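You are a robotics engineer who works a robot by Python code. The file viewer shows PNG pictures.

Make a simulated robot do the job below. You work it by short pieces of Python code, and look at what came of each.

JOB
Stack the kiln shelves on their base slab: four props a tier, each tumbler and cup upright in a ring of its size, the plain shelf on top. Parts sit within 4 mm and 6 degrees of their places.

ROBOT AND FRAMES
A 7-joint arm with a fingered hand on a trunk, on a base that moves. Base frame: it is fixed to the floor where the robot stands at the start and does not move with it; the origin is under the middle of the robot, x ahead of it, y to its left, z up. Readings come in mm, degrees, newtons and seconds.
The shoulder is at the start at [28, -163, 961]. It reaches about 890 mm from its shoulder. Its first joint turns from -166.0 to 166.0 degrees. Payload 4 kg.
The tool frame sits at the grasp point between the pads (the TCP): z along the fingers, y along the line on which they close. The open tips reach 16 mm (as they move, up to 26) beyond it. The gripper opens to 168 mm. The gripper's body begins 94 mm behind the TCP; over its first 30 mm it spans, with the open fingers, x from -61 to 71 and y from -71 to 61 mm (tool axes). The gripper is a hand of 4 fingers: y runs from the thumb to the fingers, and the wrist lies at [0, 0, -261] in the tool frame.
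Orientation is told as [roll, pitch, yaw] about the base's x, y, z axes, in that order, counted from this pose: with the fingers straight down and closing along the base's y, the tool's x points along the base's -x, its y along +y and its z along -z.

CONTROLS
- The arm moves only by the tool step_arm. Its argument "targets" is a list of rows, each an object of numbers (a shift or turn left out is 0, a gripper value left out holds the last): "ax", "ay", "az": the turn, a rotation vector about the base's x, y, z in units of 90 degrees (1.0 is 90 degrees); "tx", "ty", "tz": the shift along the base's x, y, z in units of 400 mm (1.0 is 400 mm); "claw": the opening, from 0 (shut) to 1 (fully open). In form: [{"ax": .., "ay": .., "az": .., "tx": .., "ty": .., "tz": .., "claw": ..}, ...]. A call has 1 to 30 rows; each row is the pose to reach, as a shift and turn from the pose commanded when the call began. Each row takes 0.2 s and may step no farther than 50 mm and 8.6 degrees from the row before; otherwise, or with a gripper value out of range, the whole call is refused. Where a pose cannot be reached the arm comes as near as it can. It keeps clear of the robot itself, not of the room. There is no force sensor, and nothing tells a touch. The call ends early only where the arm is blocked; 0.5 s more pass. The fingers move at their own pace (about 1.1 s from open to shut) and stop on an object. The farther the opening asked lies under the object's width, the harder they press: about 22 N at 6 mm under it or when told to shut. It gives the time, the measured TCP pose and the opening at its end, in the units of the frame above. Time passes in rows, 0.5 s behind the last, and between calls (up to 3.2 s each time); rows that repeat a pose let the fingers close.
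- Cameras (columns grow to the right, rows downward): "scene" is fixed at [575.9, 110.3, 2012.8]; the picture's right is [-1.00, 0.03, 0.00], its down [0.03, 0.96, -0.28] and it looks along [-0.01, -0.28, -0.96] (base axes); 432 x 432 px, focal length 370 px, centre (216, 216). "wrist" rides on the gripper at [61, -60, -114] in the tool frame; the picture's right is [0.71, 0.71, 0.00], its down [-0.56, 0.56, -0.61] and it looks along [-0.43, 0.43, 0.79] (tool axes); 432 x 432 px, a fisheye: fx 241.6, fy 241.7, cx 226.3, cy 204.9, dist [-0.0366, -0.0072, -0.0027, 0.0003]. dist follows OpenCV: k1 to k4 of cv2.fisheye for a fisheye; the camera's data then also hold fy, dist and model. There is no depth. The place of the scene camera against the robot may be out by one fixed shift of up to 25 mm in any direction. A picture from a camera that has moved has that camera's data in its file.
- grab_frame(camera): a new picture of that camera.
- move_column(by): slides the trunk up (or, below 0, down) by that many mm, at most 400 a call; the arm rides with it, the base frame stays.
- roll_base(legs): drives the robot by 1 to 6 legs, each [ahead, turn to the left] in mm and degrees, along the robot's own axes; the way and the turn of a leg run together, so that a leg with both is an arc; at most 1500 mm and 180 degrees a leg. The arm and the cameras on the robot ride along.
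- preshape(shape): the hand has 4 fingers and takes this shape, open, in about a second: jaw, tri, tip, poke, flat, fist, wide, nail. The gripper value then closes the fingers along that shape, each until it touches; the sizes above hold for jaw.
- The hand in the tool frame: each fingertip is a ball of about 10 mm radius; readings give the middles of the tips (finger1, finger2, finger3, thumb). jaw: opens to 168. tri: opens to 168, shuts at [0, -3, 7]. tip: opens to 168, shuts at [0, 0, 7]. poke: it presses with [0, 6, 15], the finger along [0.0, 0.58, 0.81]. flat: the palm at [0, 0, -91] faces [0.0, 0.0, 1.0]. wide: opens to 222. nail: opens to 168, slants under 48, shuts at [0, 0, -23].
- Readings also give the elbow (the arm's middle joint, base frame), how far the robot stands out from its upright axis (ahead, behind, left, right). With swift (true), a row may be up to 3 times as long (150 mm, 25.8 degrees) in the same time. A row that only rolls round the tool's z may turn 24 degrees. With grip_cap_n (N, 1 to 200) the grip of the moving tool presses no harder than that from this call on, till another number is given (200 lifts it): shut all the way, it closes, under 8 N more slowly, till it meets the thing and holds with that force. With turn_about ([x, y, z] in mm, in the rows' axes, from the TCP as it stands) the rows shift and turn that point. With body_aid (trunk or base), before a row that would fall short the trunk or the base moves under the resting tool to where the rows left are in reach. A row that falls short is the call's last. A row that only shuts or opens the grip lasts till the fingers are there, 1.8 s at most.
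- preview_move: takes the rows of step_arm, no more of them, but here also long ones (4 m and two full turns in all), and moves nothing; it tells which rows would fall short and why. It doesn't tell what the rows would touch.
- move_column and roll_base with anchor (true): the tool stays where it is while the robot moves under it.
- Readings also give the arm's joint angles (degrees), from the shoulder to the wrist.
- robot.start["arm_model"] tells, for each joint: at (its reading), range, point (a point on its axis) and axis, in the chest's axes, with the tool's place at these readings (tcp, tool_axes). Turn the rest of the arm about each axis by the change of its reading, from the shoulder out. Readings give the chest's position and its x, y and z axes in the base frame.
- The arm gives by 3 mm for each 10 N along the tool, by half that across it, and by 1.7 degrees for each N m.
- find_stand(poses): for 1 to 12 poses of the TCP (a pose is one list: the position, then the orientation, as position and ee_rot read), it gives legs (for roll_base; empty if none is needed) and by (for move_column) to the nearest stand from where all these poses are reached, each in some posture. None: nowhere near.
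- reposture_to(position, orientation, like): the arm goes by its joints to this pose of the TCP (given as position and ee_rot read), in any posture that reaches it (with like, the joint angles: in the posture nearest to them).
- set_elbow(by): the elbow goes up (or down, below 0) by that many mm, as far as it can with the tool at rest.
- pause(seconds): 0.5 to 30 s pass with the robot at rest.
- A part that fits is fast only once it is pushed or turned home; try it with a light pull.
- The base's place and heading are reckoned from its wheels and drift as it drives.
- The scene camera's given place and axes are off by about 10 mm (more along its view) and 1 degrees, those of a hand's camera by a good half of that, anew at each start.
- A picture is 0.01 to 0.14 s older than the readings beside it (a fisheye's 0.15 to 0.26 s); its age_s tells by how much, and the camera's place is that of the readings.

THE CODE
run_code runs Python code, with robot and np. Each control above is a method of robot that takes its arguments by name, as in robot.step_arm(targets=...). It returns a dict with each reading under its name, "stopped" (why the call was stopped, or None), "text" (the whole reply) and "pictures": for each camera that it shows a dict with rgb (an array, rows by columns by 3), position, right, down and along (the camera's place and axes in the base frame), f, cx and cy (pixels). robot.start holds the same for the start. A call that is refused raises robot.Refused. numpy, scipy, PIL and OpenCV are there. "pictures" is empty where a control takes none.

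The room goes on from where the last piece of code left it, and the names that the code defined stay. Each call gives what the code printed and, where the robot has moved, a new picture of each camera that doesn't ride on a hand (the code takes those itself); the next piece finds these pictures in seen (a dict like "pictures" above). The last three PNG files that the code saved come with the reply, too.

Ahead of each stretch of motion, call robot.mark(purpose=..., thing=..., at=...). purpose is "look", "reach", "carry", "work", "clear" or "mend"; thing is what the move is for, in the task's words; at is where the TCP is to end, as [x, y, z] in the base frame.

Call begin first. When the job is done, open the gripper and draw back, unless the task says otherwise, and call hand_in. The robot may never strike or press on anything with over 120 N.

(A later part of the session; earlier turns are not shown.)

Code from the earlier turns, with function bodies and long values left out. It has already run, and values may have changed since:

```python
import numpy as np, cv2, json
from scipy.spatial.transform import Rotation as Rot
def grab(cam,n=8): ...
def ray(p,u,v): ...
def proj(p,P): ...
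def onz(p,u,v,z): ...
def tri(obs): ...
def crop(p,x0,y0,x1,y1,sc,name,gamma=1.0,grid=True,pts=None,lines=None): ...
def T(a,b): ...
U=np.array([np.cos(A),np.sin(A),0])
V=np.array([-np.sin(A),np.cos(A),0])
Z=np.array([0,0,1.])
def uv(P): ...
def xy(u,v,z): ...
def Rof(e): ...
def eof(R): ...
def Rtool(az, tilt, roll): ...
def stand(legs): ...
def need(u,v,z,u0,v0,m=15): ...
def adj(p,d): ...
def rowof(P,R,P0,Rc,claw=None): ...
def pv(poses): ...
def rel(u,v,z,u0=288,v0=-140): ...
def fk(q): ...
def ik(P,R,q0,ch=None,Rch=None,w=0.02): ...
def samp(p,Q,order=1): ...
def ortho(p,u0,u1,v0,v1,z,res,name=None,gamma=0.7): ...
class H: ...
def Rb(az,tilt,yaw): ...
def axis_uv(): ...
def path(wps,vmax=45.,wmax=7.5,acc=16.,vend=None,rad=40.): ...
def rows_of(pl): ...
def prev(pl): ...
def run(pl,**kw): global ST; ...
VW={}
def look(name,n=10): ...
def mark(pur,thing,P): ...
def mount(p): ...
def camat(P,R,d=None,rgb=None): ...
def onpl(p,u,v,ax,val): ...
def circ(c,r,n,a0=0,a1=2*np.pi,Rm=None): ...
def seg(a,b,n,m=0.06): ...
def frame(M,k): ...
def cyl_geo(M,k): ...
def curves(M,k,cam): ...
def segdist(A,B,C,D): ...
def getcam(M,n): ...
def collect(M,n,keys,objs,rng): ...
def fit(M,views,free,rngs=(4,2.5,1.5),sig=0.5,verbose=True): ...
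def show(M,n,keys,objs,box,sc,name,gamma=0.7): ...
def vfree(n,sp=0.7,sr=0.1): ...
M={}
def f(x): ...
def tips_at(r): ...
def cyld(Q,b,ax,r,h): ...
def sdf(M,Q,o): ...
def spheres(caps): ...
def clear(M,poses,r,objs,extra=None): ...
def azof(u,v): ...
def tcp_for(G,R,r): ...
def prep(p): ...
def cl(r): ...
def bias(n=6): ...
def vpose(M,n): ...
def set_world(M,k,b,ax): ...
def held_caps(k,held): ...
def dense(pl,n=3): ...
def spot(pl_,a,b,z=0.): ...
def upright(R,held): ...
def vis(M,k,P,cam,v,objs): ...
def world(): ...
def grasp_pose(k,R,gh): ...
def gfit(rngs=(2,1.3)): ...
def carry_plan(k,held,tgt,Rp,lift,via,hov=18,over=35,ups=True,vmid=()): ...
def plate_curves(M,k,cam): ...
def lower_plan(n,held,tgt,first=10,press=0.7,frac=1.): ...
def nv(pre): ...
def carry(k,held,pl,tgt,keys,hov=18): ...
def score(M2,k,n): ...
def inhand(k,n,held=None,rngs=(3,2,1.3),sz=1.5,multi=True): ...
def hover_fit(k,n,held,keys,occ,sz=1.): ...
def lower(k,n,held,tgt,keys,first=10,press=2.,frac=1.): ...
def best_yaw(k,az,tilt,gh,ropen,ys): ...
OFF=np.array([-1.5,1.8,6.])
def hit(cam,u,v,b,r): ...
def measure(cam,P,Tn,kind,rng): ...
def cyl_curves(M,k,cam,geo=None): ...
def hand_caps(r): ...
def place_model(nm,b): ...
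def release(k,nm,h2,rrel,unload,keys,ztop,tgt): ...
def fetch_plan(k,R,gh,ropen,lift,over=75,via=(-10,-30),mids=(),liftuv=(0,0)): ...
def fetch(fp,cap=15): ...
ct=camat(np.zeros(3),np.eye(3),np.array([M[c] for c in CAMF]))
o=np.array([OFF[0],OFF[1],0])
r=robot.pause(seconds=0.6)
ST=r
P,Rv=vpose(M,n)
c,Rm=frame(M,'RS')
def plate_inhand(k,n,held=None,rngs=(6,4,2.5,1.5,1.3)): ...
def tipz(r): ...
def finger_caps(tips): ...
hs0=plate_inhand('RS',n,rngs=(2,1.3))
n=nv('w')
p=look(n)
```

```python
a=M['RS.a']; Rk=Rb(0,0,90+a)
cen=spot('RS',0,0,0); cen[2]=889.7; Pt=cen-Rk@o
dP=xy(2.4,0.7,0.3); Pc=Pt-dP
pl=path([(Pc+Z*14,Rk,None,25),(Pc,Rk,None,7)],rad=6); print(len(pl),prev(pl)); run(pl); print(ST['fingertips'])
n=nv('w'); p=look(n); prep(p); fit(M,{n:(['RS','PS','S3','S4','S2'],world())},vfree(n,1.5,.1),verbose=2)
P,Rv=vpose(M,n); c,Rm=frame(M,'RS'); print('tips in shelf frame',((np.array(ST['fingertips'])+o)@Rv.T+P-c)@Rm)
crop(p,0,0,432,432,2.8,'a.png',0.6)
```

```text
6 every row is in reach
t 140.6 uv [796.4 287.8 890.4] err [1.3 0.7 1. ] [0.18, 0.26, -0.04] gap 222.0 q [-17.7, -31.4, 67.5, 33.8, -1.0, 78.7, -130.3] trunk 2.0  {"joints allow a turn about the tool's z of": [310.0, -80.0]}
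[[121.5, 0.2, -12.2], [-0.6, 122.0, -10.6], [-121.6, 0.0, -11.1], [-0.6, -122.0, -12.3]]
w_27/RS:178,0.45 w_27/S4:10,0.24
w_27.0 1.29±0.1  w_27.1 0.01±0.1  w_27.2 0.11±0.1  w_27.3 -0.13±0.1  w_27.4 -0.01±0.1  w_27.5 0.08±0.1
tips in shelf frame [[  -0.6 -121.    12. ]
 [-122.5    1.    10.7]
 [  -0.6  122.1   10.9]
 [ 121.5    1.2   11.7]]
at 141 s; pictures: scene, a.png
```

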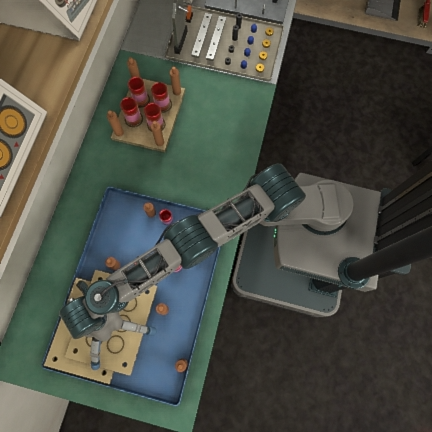

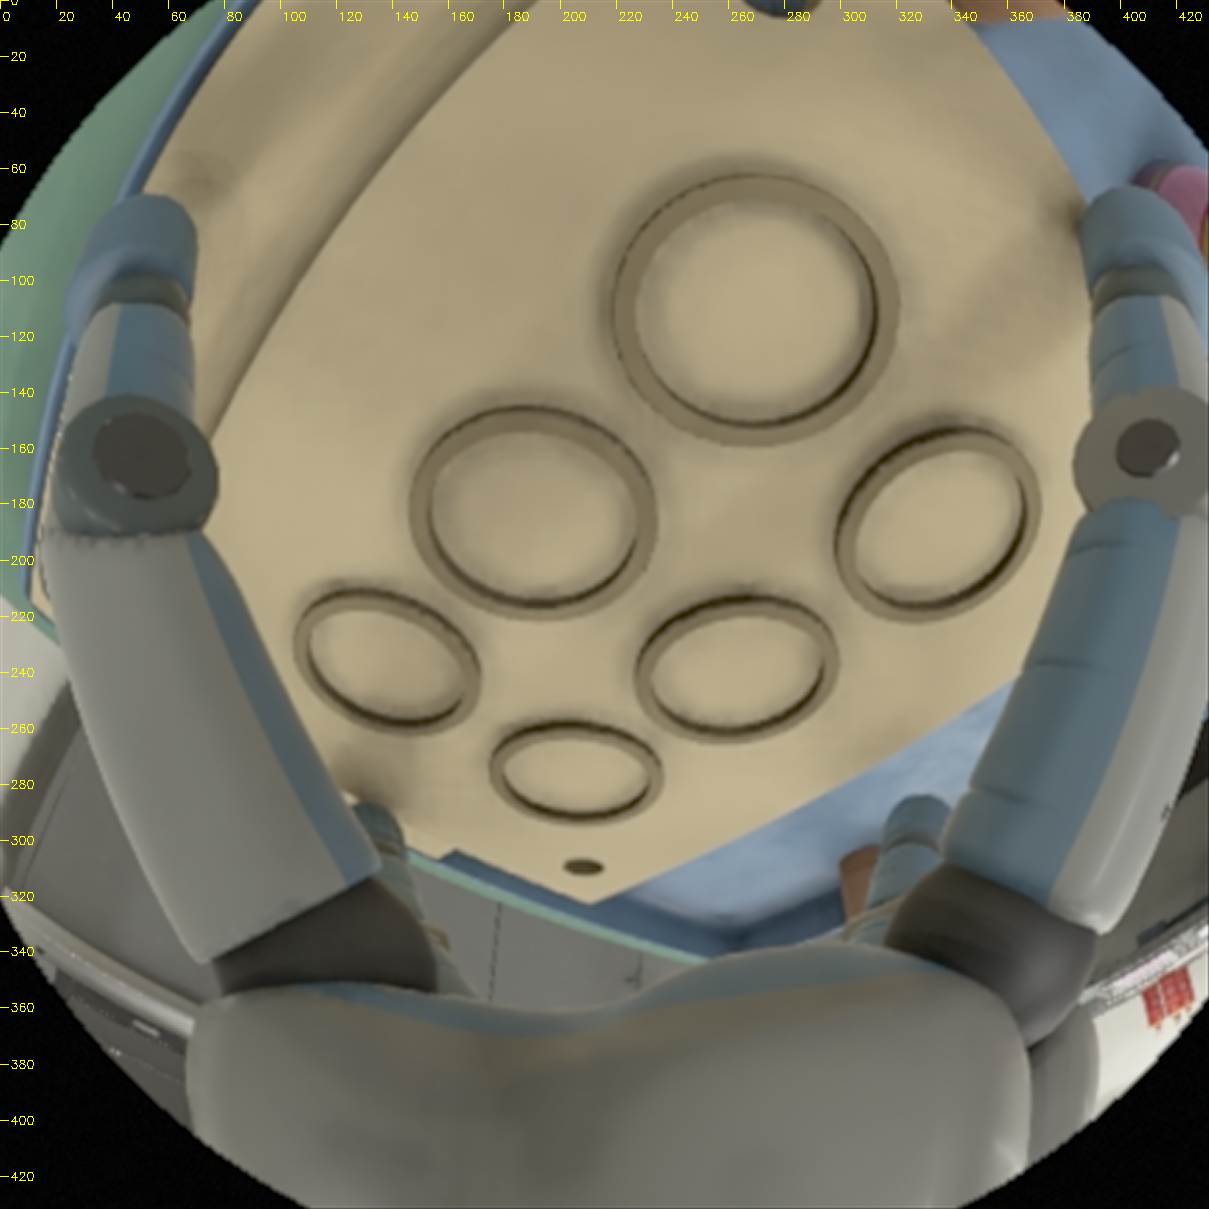

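```python
r=robot.preshape(shape='tip'); ST=r; H.claw=1.0; print(r['text'])
r=robot.pause(seconds=0.6); ST=r; print(r['finger_gap'],r['fingertips'],uv(r['position']))
n=nv('w'); p=look(n); prep(p); fit(M,{n:(['RS','PS','S3','S4','S2'],world())},vfree(n,1.5,.1),verbose=2)
P,Rv=vpose(M,n); c,Rm=frame(M,'RS'); print('tips in shelf frame',((np.array(ST['fingertips'])+o)@Rv.T+P-c)@Rm)
crop(p,0,0,432,432,2.8,'a.png',0.6)
```

```text
t: 141.5
position: [844.4, 62.2, 891.6]
ee_rot: [0.0, -0.1, 73.1]
finger_gap: 167.9
shape: tip
fingertips: [[124.3, 0.3, -13.4], [0.4, 104.8, 2.0], [-123.3, 0.1, -12.2], [0.3, -101.6, 3.4]]
joint angles: [-17.5, -31.7, 67.4, 33.9, -0.5, 78.6, -130.6]
elbow: [597.9, -90.2, 1170.3]
trunk travel left (down, up): [-588.0, 2.0]
robot x, y, heading: [158.4, -211.5, -17.1]
stands out: [688.0, 258.0, 600.0, 267.0]
chest position: [158.9, -210.3, 1105.9]
chest axes: [[0.9553, -0.2955, 0.0], [0.2955, 0.9553, -0.0001], [0.0, 0.0001, 1.0]]
167.9 [[124.3, 0.3, -13.4], [0.4, 104.8, 2.0], [-124.0, 0.1, -13.0], [-0.5, -100.9, 2.8]] [797.  287.9 891.3]
w_28/RS:173,0.43 w_28/PS:19,0.16
w_28.0 0.91±0.1  w_28.1 0.01±0.1  w_28.2 0.05±0.1  w_28.3 -0.15±0.1  w_28.4 -0.10±0.1  w_28.5 0.00±0.1
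tips in shelf frame [[   0.4 -123.9   14.1]
 [-104.1    0.1   -1.5]
 [   0.6  124.4   13.9]
 [ 101.6    0.9   -1.7]]
at 142 s; pictures: scene, a.png
```

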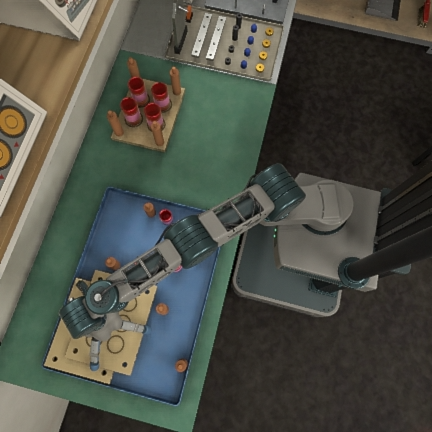

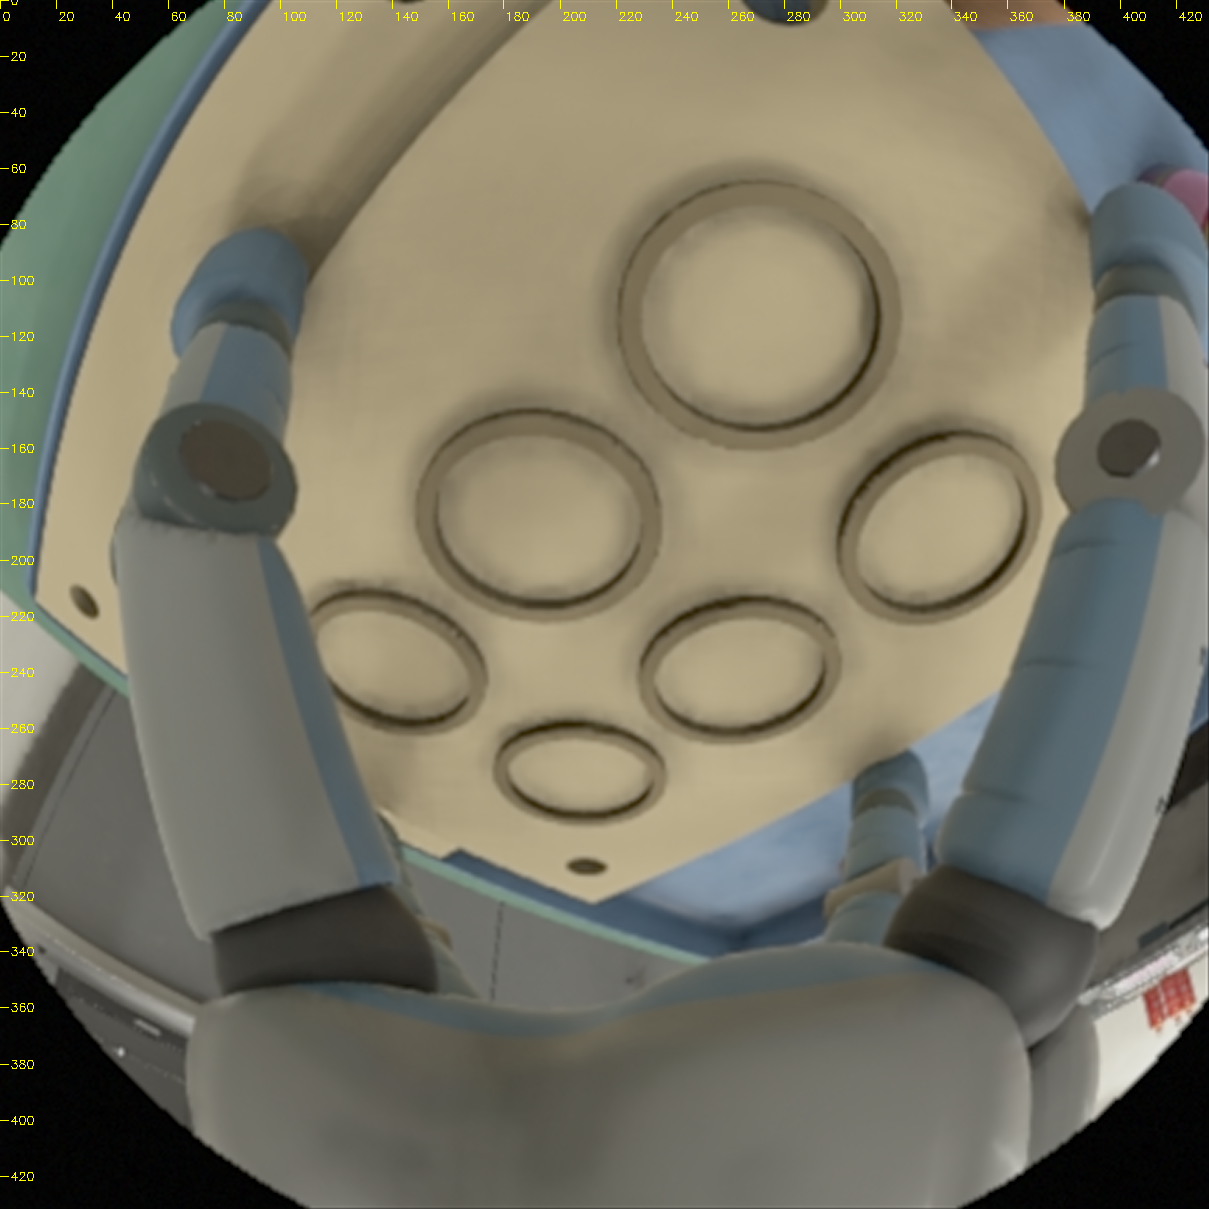

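```python
run([(H.P,H.R,0.9)]*2); print(ST['fingertips'])
r=robot.pause(seconds=0.8); ST=r; print(r['finger_gap'],r['fingertips'],uv(r['position']))
```

```text
t 143.2 uv [797.1 287.8 891.8] err [2.  0.8 2.4] [0.0, 0.0, -0.04] gap 167.7 q [-17.9, -31.2, 67.4, 33.6, -0.4, 79.0, -130.7] trunk 2.0  {"joints allow a turn about the tool's z of": [310.0, -80.0]}
[[117.3, 0.4, -6.9], [0.4, 104.8, 2.0], [-116.9, 0.2, -7.1], [-0.5, -100.9, 2.8]]
168.1 [[118.2, -0.3, -6.8], [0.4, 104.8, 2.0], [-116.9, 0.2, -7.1], [-0.5, -100.9, 2.8]] [797.5 287.3 892.4]
at 144 s; pictures: scene
```

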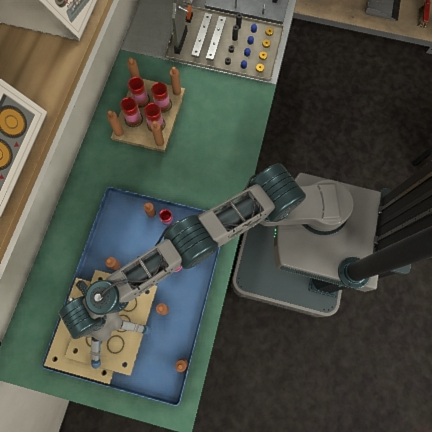

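```python
run([(H.P,H.R,1.0)]); print(ST['fingertips'])
n=nv('w'); p=look(n); prep(p); fit(M,{n:(['RS','PS','S3','S4','S2'],world())},vfree(n,1.5,.1),verbose=2)
hs0=plate_inhand('RS',n,rngs=(2,1.3))
```

```text
t 144.7 uv [797.1 287.2 892. ] err [2.  0.2 2.6] [0.0, 0.0, -0.04] gap 168.1 q [-17.8, -31.4, 67.4, 33.6, -0.4, 78.9, -130.7] trunk 2.0  {"joints allow a turn about the tool's z of": [310.0, -80.0]}
[[118.8, -0.2, -8.1], [0.0, 106.3, 0.0], [-118.1, 0.9, -8.0], [-0.3, -102.9, 2.7]]
w_29/RS:168,0.43 w_29/PS:19,0.13 w_29/S4:4,0.39
w_29.0 1.76±0.1  w_29.1 0.02±0.1  w_29.2 0.11±0.1  w_29.3 -0.10±0.1  w_29.4 -0.07±0.1  w_29.5 0.01±0.1
w_29/RS:168,0.41
RS.u 795.78±0.1  RS.v 289.31±0.1  RS.z 890.17±0.2  RS.rx 0.17±0.1  RS.ry 0.38±0.1  RS.a -1.28±0.1
 tips in shelf frame [   0.8 -118.5   10.5 -105.7    0.2    1.1   -0.5  118.4    9.6  103.5    0.6    0.2]
at 145 s; pictures: scene
```

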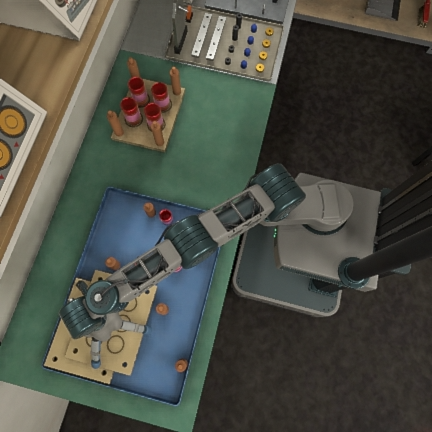

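```python
for i in range(2):
    r=robot.pause(seconds=0.7); ST=r; print(r['t'],r['finger_gap'],r['fingertips'],uv(r['position']))
```

```text
145.4 168.1 [[119.1, -0.4, -7.4], [0.0, 106.4, 0.9], [-118.1, 0.9, -8.0], [-0.3, -102.9, 2.7]] [796.  286.5 892.8]
146.1 168.1 [[120.0, -0.6, -9.1], [0.0, 106.4, 0.9], [-118.1, 0.9, -8.0], [0.5, -101.8, 3.5]] [796.1 286.4 892.8]
at 146 s; pictures: scene
```

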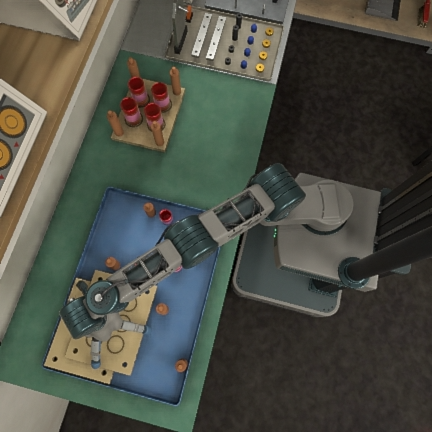

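```python
r=robot.preshape(shape='tip'); ST=r; print(r['t'],r['finger_gap'],r['fingertips'],uv(r['position']))
r=robot.pause(seconds=0.7); ST=r; print(r['t'],r['finger_gap'],r['fingertips'],uv(r['position']))
n=nv('w'); p=look(n); prep(p); fit(M,{n:(['RS','PS','S3','S4','S2'],world())},vfree(n,1.5,.1),verbose=2)
hs0=plate_inhand('RS',n,rngs=(2,1.3))
```

```text
147.0 168.1 [[123.6, -0.5, -13.2], [0.0, 104.1, 1.4], [-123.8, 0.0, -13.4], [-0.2, -100.7, 2.9]] [794.9 287.1 892.8]
147.7 168.1 [[123.6, -0.5, -13.2], [-0.2, 103.9, 2.1], [-123.8, 0.0, -13.4], [1.2, -99.6, 3.8]] [795.1 287.2 893.3]
w_30/RS:172,0.41 w_30/PS:20,0.09
w_30.0 2.24±0.1  w_30.1 0.36±0.1  w_30.2 -0.42±0.1  w_30.3 -0.07±0.1  w_30.4 -0.05±0.1  w_30.5 -0.01±0.1
w_30/RS:172,0.40
RS.u 795.86±0.1  RS.v 289.07±0.1  RS.z 890.51±0.2  RS.rx 0.19±0.1  RS.ry 0.10±0.1  RS.a -1.34±0.1
 tips in shelf frame [   1.  -123.    15.9 -103.5    0.6   -0.4    0.2  124.4   15.5  100.1   -0.5   -0.8]
at 148 s; pictures: scene
```

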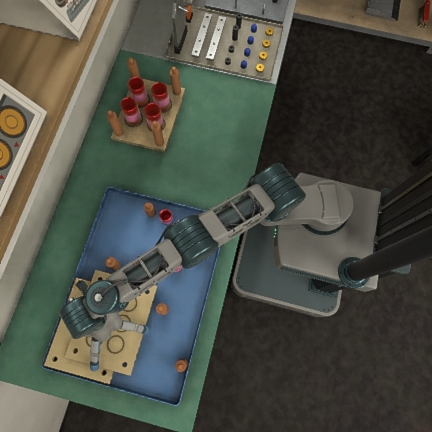

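```python
NOCLAW=[True]
def rows_of(pl): return [rowof(P,R,H.P,H.R,None if NOCLAW[0] else c) for P,R,c in pl]
mark('carry','ring shelf',spot('SL',0,0,117))
run(path([(H.P+Z*18,H.R,None)],vmax=6,acc=4)); print(ST['fingertips'])
n=nv('w'); p=look(n); prep(p); fit(M,{n:(['PS','S3','S4','S2','C6'],world())},vfree(n,1.,.1),verbose=2); hs=plate_inhand('RS',n,hs0)
show(plate_inhand.M,n,['RS'],[],(0,0,432,432),2.8,'a.png')
```

```text
t 149.0 uv [797.  286.6 909.6] err [ 1.9 -0.5  2.2] [0.2, 0.67, -0.04] gap 167.0 q [-19.1, -29.1, 66.3, 31.6, -3.6, 82.5, -128.6] trunk 2.0  {"joints allow a turn about the tool's z of": [310.0, -80.0]}
[[123.6, -0.5, -13.2], [-0.2, 79.3, 12.3], [-123.8, 0.0, -13.4], [-0.2, -81.0, 11.3]]
w_31/PS:38,0.40 w_31/S2:5,0.17 w_31/C6:5,0.37
w_31.0 3.03±0.3  w_31.1 -1.20±0.4  w_31.2 -0.61±0.3  w_31.3 -0.05±0.1  w_31.4 -0.01±0.1  w_31.5 -0.11±0.1
w_31/RS:124,0.87
RS.u 787.85±0.2  RS.v 285.77±0.1  RS.z 904.75±0.3  RS.rx 1.63±0.2  RS.ry -5.79±0.2  RS.a -4.24±0.1
 tips in shelf frame [  18.1 -120.3   19.5  -70.    -1.2    0.1    5.5  126.7   13.4   89.2    6.3  -17.2]
at 149 s; pictures: scene, a.png
```

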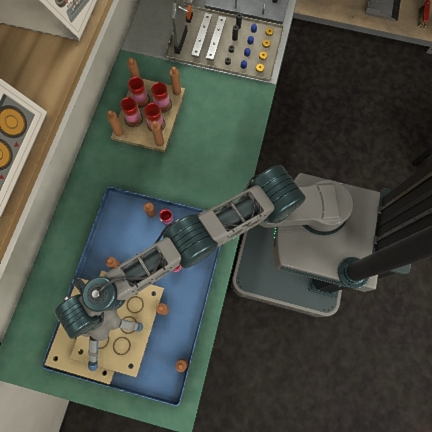

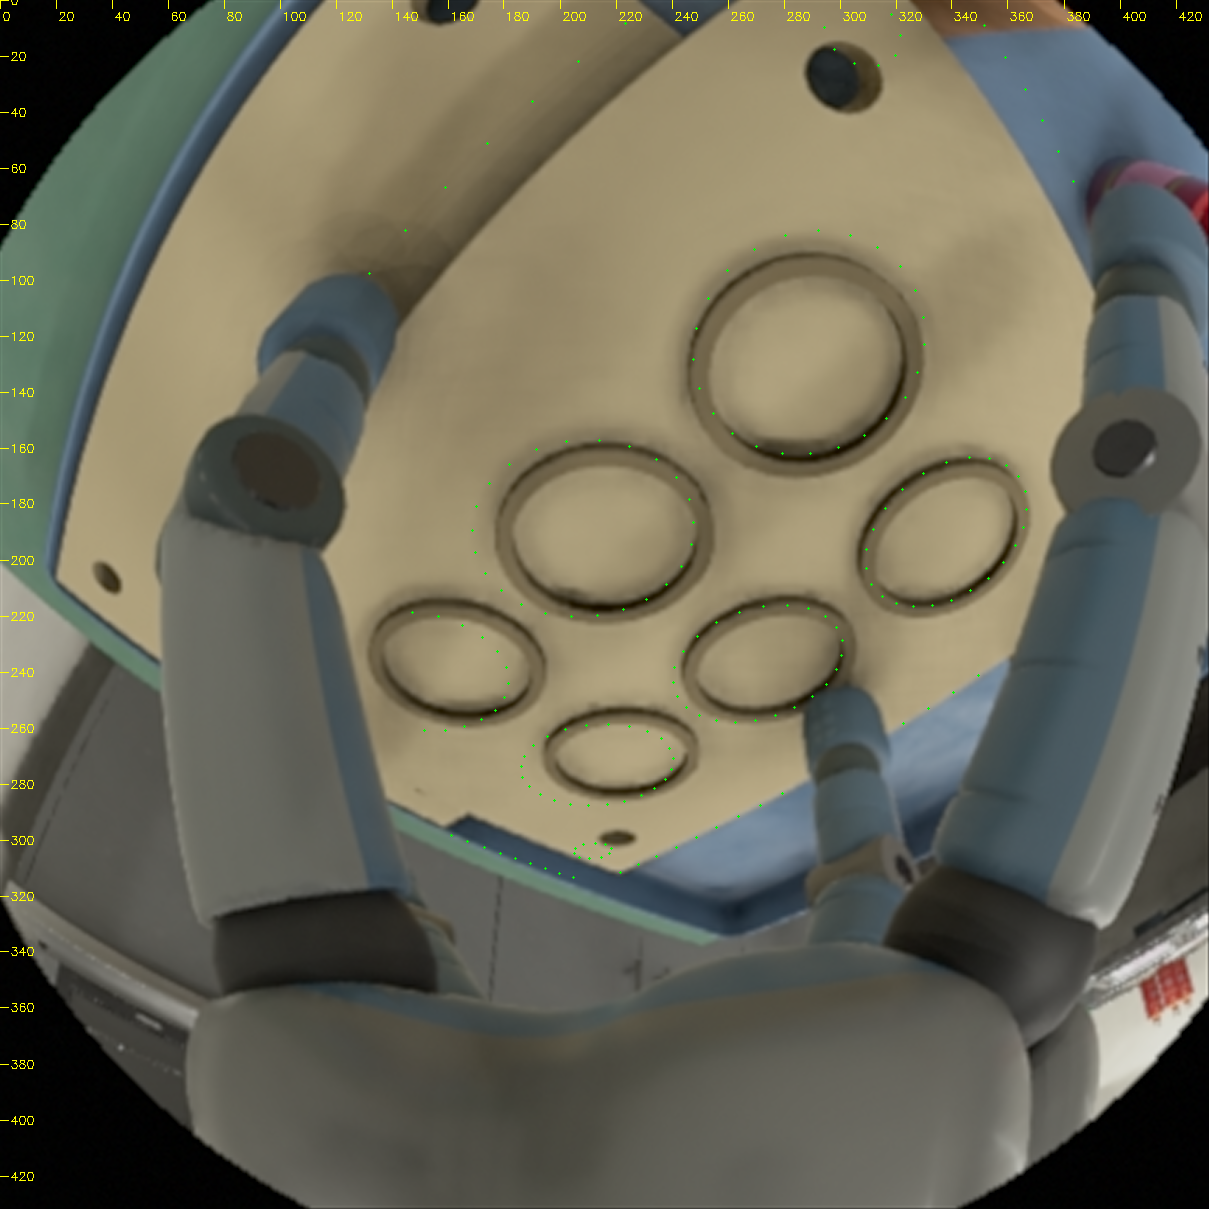

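```python
M['RS.u']=778.; hs=plate_inhand('RS',n,rngs=(7,5,3,2,1.3))
show(plate_inhand.M,n,['RS','PS'],['RS'],(0,0,432,432),2.8,'a.png')
VW['s4']=grab('scene',12); prep(VW['s4']); show(plate_inhand.M,'s4',['RS','PS','S3','S4','C6','C5'],['RS'],(35,255,205,405),7,'b.png')
```

```text
w_31/RS:194,0.24
RS.u 778.31±0.1  RS.v 289.12±0.1  RS.z 893.10±0.1  RS.rx 0.06±0.1  RS.ry -3.02±0.1  RS.a -2.27±0.1
 tips in shelf frame [  23.4 -124.2   28.4  -59.7   -1.7    7.7   19.2  123.1   28.   100.3    0.7   -1.5]
at 149 s; pictures: a.png, b.png
```

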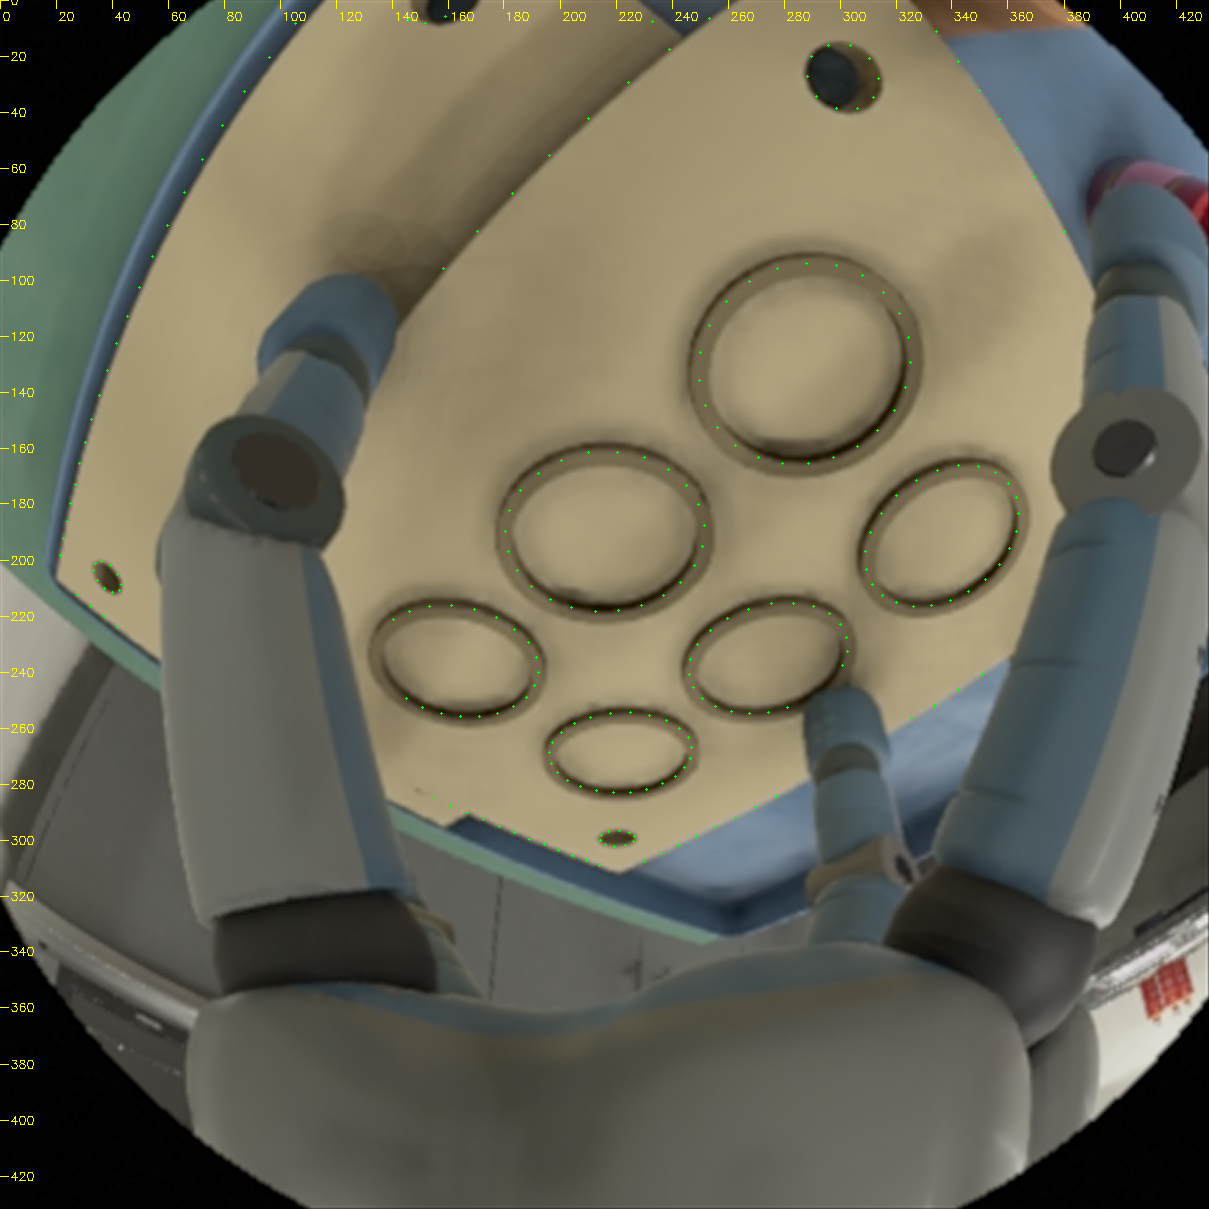

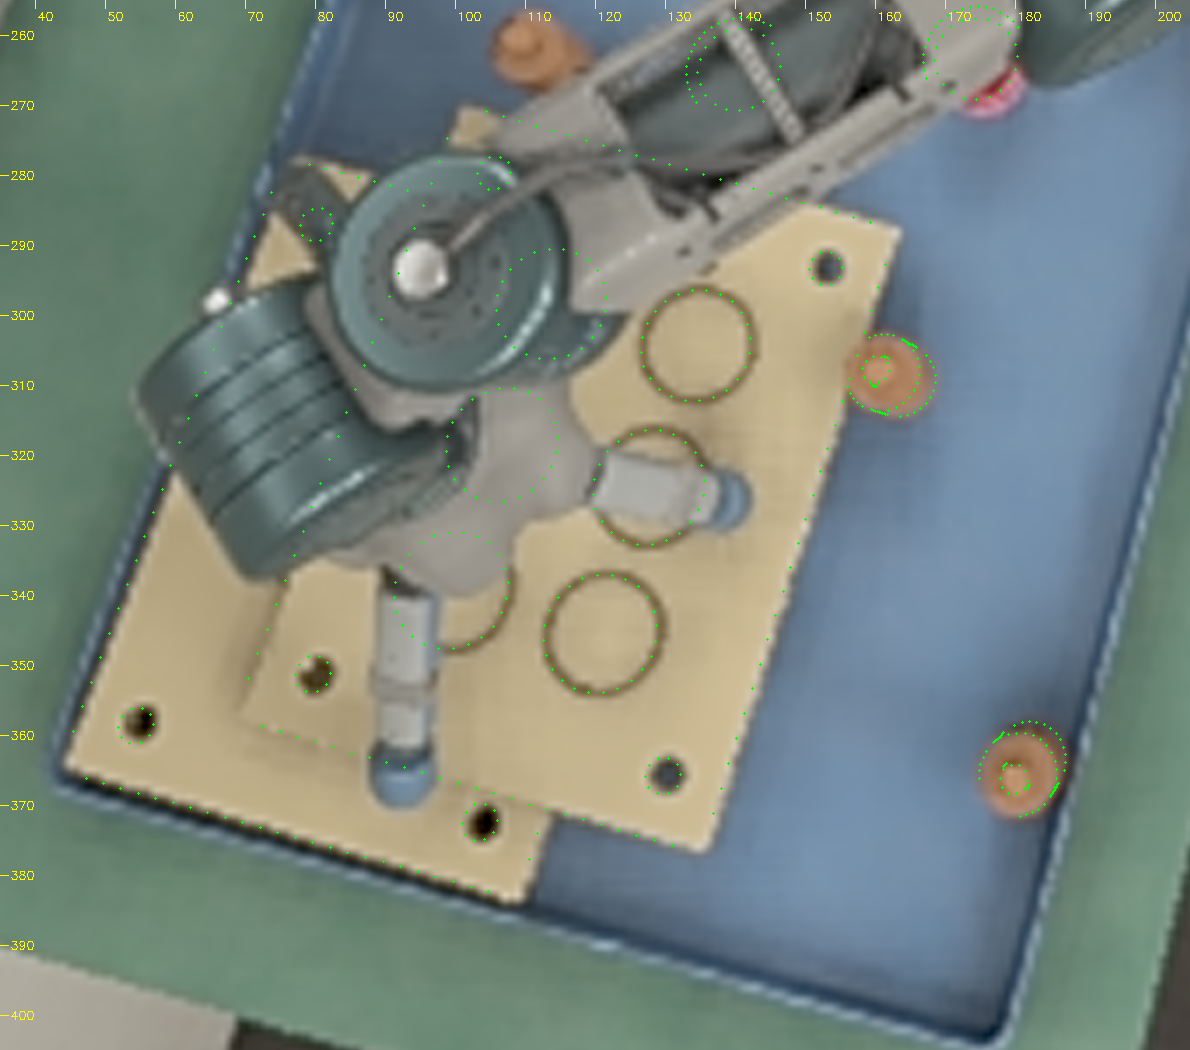

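```python
r=robot.pause(seconds=0.5); ST=r; print(r['t'],r['finger_gap'],r['fingertips'],uv(r['position']),r['ee_rot'])
n=nv('w'); p=look(n); prep(p); fit(M,{n:(['PS','S4','S2','C6'],world())},vfree(n,1.,.1),verbose=2); hs=plate_inhand('RS',n,rngs=(7,5,3,2,1.3))
crop(VW['g_10'],290,30,432,290,4.5,'a.png',0.5); crop(VW['w_23'],0,0,160,240,5,'b.png',0.6); crop(VW['g_13'],130,220,330,360,6,'c.png',0.5)
```

```text
149.5 165.9 [[123.6, -0.5, -13.2], [0.1, 78.8, 11.4], [-123.8, 0.0, -13.4], [-0.2, -83.4, 10.0]] [794.8 285.1 908.4] [0.7, 0.1, 73.1]
w_32/PS:40,0.38 w_32/S2:5,0.10 w_32/C6:5,0.22
w_32.0 3.90±0.3  w_32.1 -0.01±0.4  w_32.2 1.25±0.3  w_32.3 -0.04±0.1  w_32.4 -0.05±0.1  w_32.5 -0.12±0.1
w_32/RS:192,0.26
RS.u 778.10±0.1  RS.v 288.89±0.1  RS.z 892.78±0.1  RS.rx 0.15±0.1  RS.ry -3.14±0.1  RS.a -2.30±0.1
 tips in shelf frame [  22.6 -123.9   29.1  -60.    -1.7    9.3   18.4  123.5   28.4  101.9    1.     0. ]
at 149 s; pictures: scene, a.png, b.png, c.png
```

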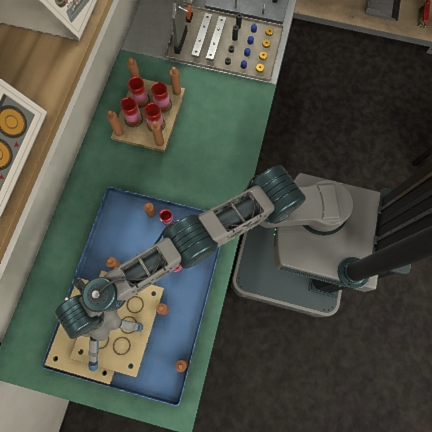

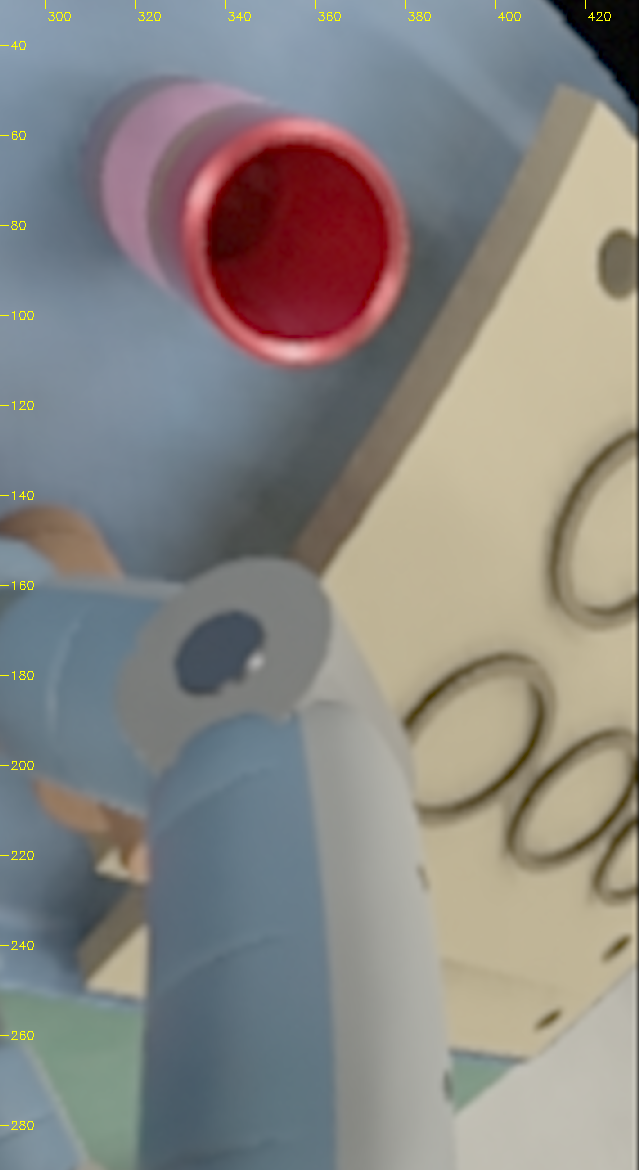

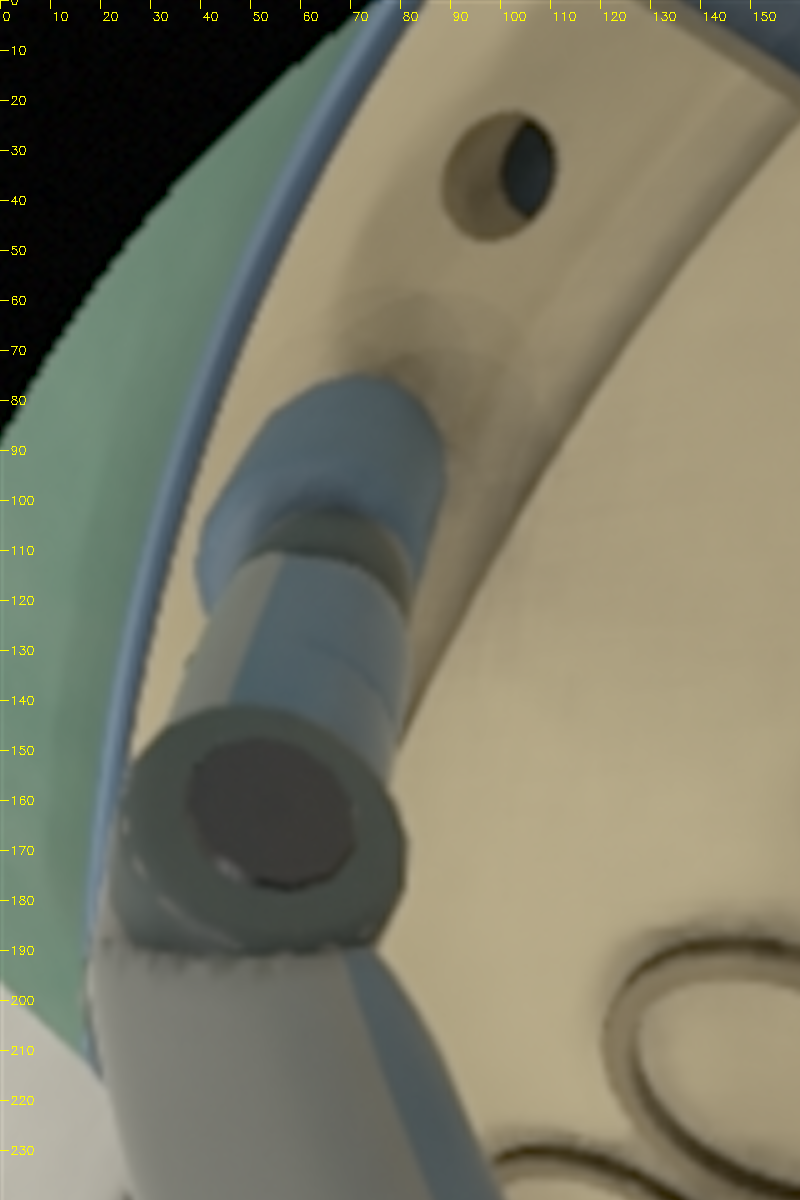

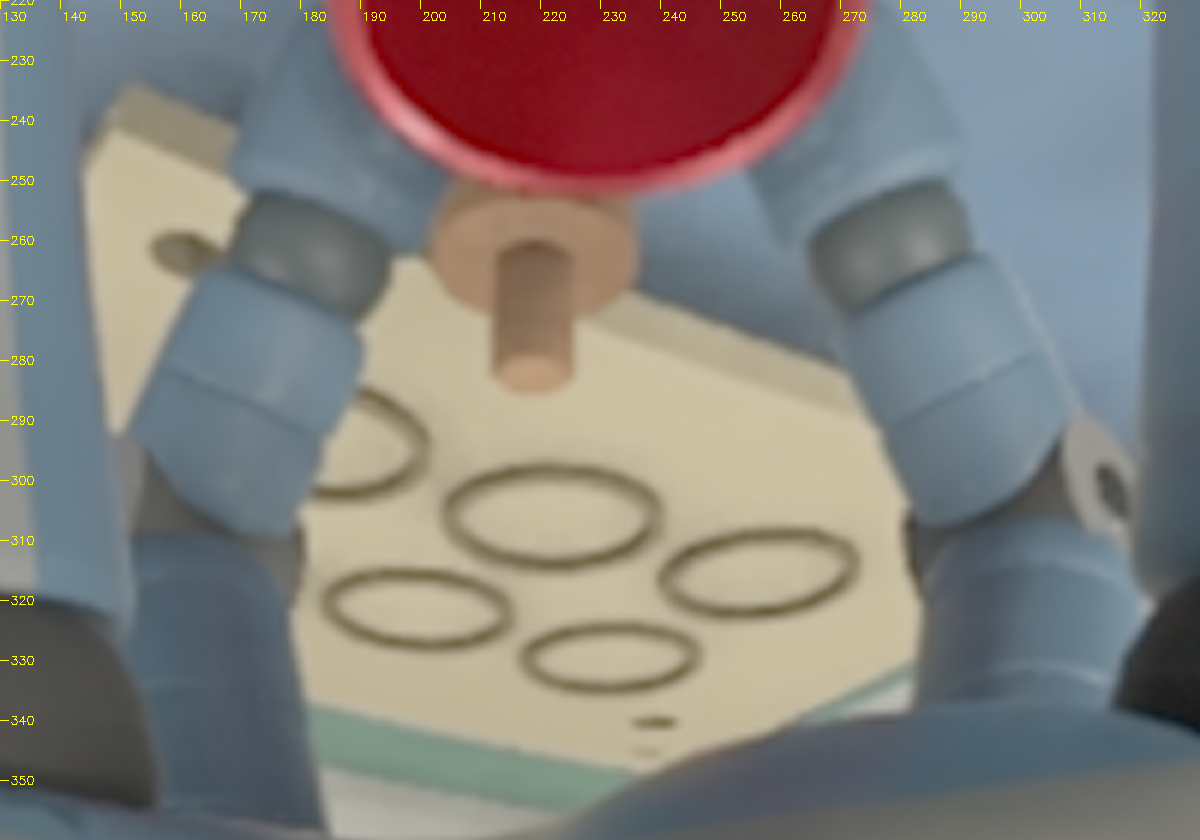

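```python
mark('mend','ring shelf',spot('RS',0,0,-2))
r=robot.preshape(shape='wide'); ST=r; print(r['t'],r['finger_gap'],r['fingertips'],uv(r['position']),r['ee_rot'])
n=nv('w'); p=look(n); prep(p); fit(M,{n:(['PS','S4','S2','C6'],world())},vfree(n,1.,.1),verbose=2); hs=plate_inhand('RS',n,rngs=(7,5,3,2,1.3))
for a in 'uva': M['RS.'+a]=plate_inhand.M['RS.'+a]
show(M,n,['RS','PS','S4'],['RS'],(0,0,432,432),2.5,'a.png')
P,Rv=vpose(M,n); print(uv(P-H.P),np.degrees(Rot.from_matrix(Rv@H.R.T).as_rotvec()).round(2).tolist())
```

```text
150.4 220.6 [[122.1, 0.0, -11.6], [0.2, 120.9, -11.4], [-122.4, 0.6, -12.0], [0.2, -120.5, -11.1]] [794.8 288.7 908. ] [0.1, 0.0, 73.1]
w_33/PS:10,0.15 w_33/S4:16,0.18
w_33.0 -0.51±0.4  w_33.1 1.17±0.5  w_33.2 -1.94±0.4  w_33.3 0.00±0.1  w_33.4 -0.01±0.1  w_33.5 -0.05±0.1
w_33/RS:219,0.29
RS.u 774.81±0.1  RS.v 289.96±0.1  RS.z 889.89±0.1  RS.rx -0.00±0.1  RS.ry -0.18±0.1  RS.a -2.21±0.1
 tips in shelf frame [  19.7 -120.6   28.1 -103.    -0.6   28.4   15.4  123.9   28.4  138.4    3.1   27. ]
[-0.7  2.1 -1. ] [0.01, 0.08, -0.07]
at 150 s; pictures: scene, a.png
```

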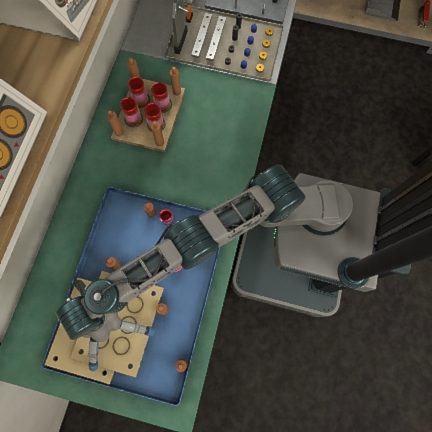

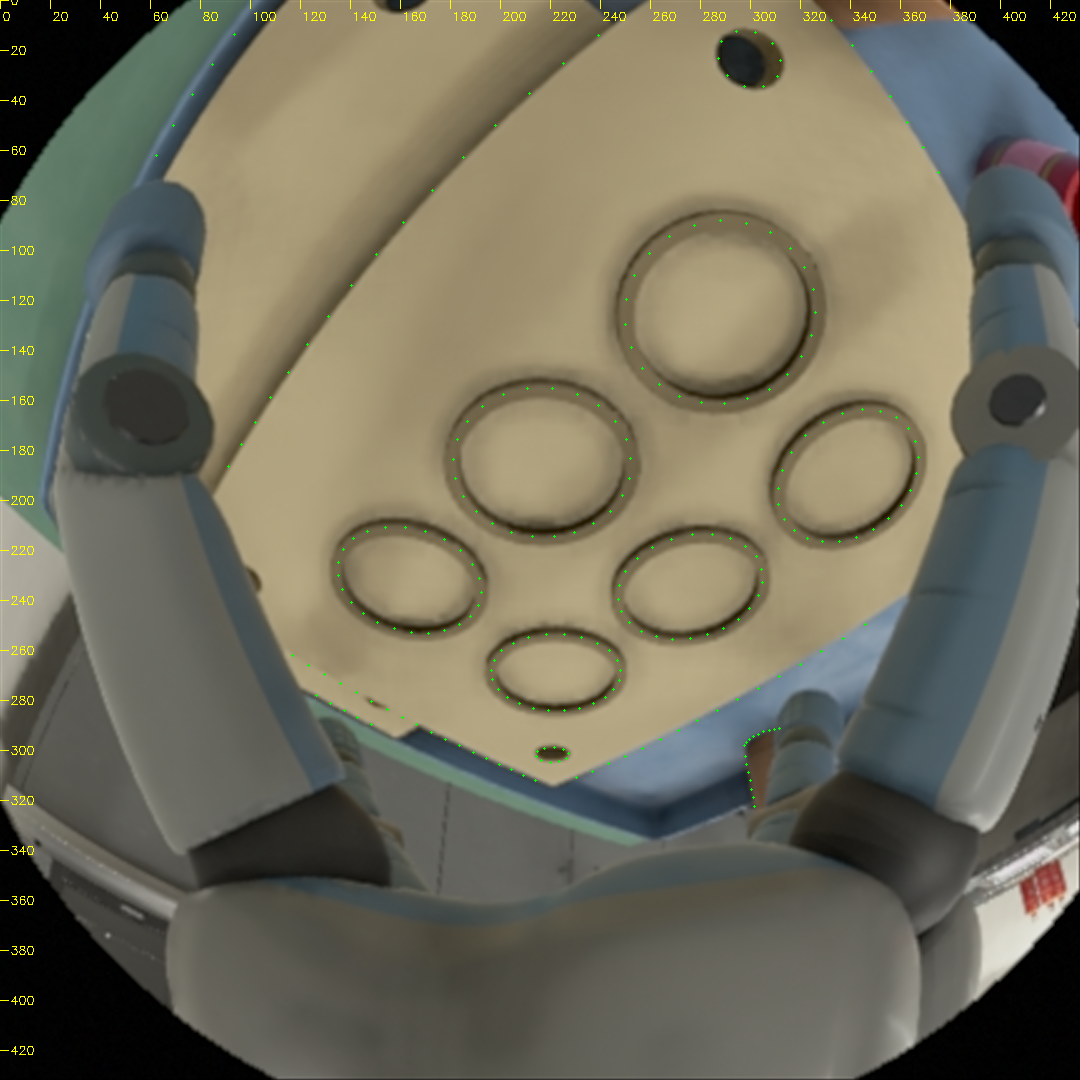

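```python
c,Rm=frame(plate_inhand.M,'RS'); a=M['RS.a']; Rk=Rb(a,0.6,90+a)
Pt=c-Z*3.0-Rk@o; Pc=H.P+(Pt-P)
pl=path([(Pc+Z*8,Rk,None,20),(Pc,Rk,None,5)],rad=4); print(len(pl),prev(pl)); run(pl); print(ST['fingertips'])
n=nv('w'); p=look(n); prep(p); M['RS.u']+=2; hs=plate_inhand('RS',n,rngs=(7,5,3,2,1.3))
r=robot.preshape(shape='tip'); ST=r; print(r['t'],r['finger_gap'],r['fingertips'],uv(r['position']),uv(np.array(r['position'])-H.P),r['ee_rot'])
n=nv('w'); p=look(n); prep(p); hs0=plate_inhand('RS',n,hs,rngs=(4,2,1.3))
show(plate_inhand.M,n,['RS'],[],(0,0,432,432),2.5,'a.png')
```

```text
4 every row is in reach
t 151.6 uv [777.8 287.4 889.6] err [0.5 1.2 1.7] [0.13, 0.06, -0.09] gap 220.6 q [-12.1, -40.3, 64.7, 38.9, 1.4, 76.0, -128.3] trunk 2.0  {"joints allow a turn about the tool's z of": [300.0, -40.0]}
[[122.1, 0.0, -11.6], [0.2, 120.9, -11.4], [-122.4, 0.6, -12.0], [0.2, -120.5, -11.1]]
w_34/RS:171,0.32
RS.u 775.83±0.1  RS.v 288.58±0.1  RS.z 891.35±0.1  RS.rx 0.48±0.1  RS.ry 0.34±0.1  RS.a -2.14±0.1
 tips in shelf frame [  -0.3 -122.3   10.9 -121.    -0.2    8.2   -0.5  122.2    9.8  120.4   -0.6   11.5]
152.5 168.0 [[124.8, -0.1, -13.6], [-0.3, 105.7, -0.1], [-124.4, 0.1, -13.2], [-0.5, -102.9, 1.5]] [779.  286.7 888.8] [1.8 0.4 0.9] [-0.6, -0.2, 72.1]
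w_35/RS:167,0.41
RS.u 776.52±0.1  RS.v 287.69±0.1  RS.z 890.51±0.2  RS.rx 0.34±0.1  RS.ry 0.32±0.1  RS.a -2.11±0.1
 tips in shelf frame [  -0.4 -124.6   13.  -105.7    0.7   -2.6   -0.1  124.6   11.8  102.9    0.4   -0.8]
at 152 s; pictures: scene, a.png
```

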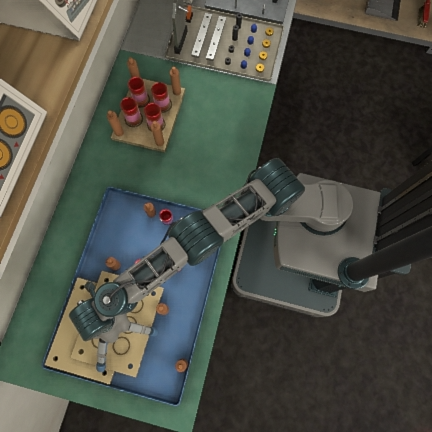

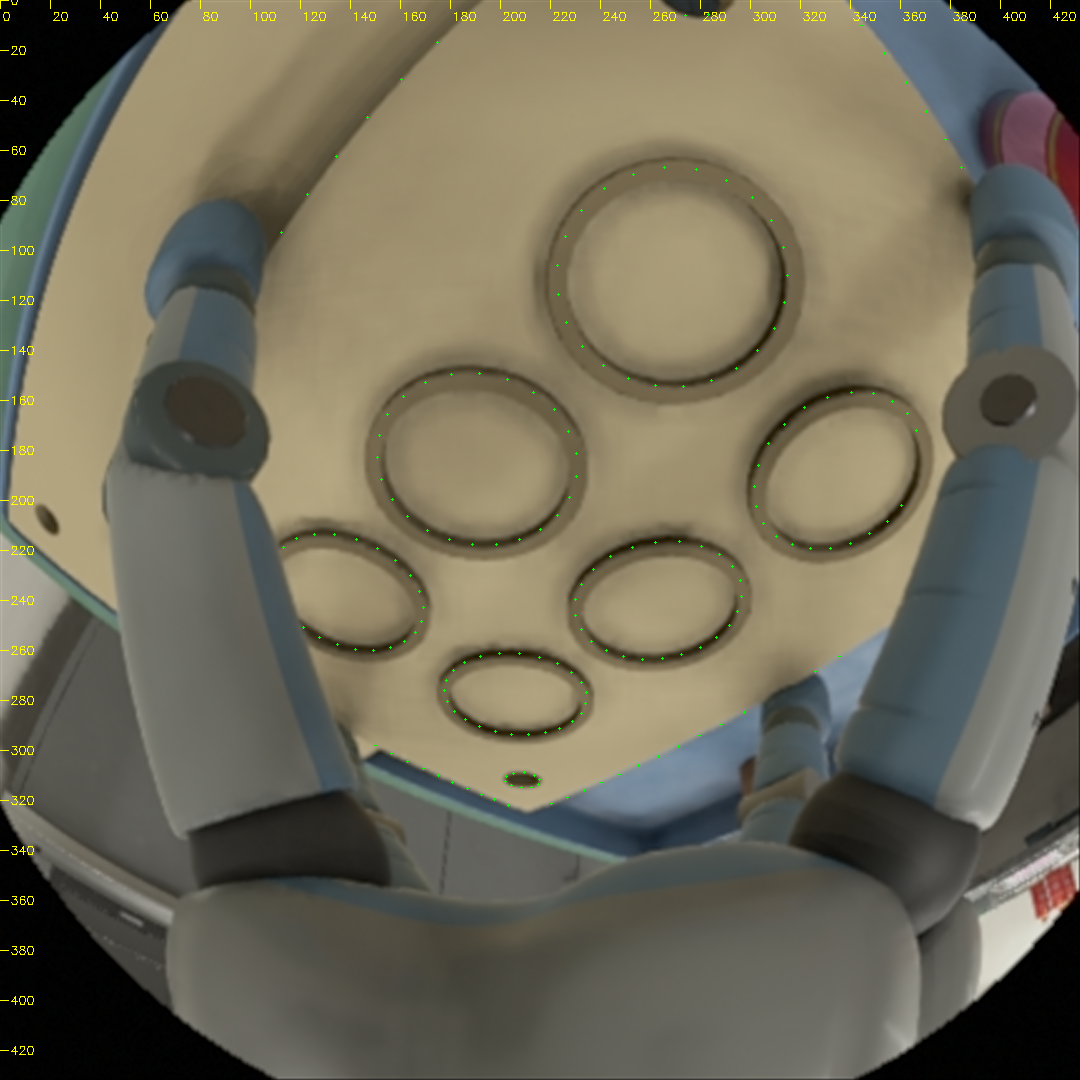

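```python
run([(H.P-Z*5,H.R,1.)]); print(ST['fingertips'])
n=nv('w'); p=look(n); prep(p); hs0=plate_inhand('RS',n,hs0,rngs=(4,2,1.3))
```

```text
t 153.2 uv [779.1 286.8 888.6] err [1.8 0.5 5.7] [0.35, -0.22, 0.01] gap 168.0 q [-12.0, -40.5, 64.6, 39.0, 1.3, 75.6, -128.2] trunk 2.0  {"joints allow a turn about the tool's z of": [300.0, -40.0]}
[[124.9, 0.9, -12.7], [-0.3, 105.7, -0.1], [-124.4, 0.1, -13.2], [0.4, -102.6, 2.9]]
w_36/RS:162,0.33
RS.u 776.32±0.1  RS.v 287.91±0.1  RS.z 889.66±0.2  RS.rx 0.40±0.1  RS.ry 0.38±0.1  RS.a -2.09±0.1
 tips in shelf frame [  -0.9 -124.8   11.6 -105.2    0.6   -3.     0.4  124.5   12.1  103.2   -0.5   -2.1]
at 153 s; pictures: scene
```

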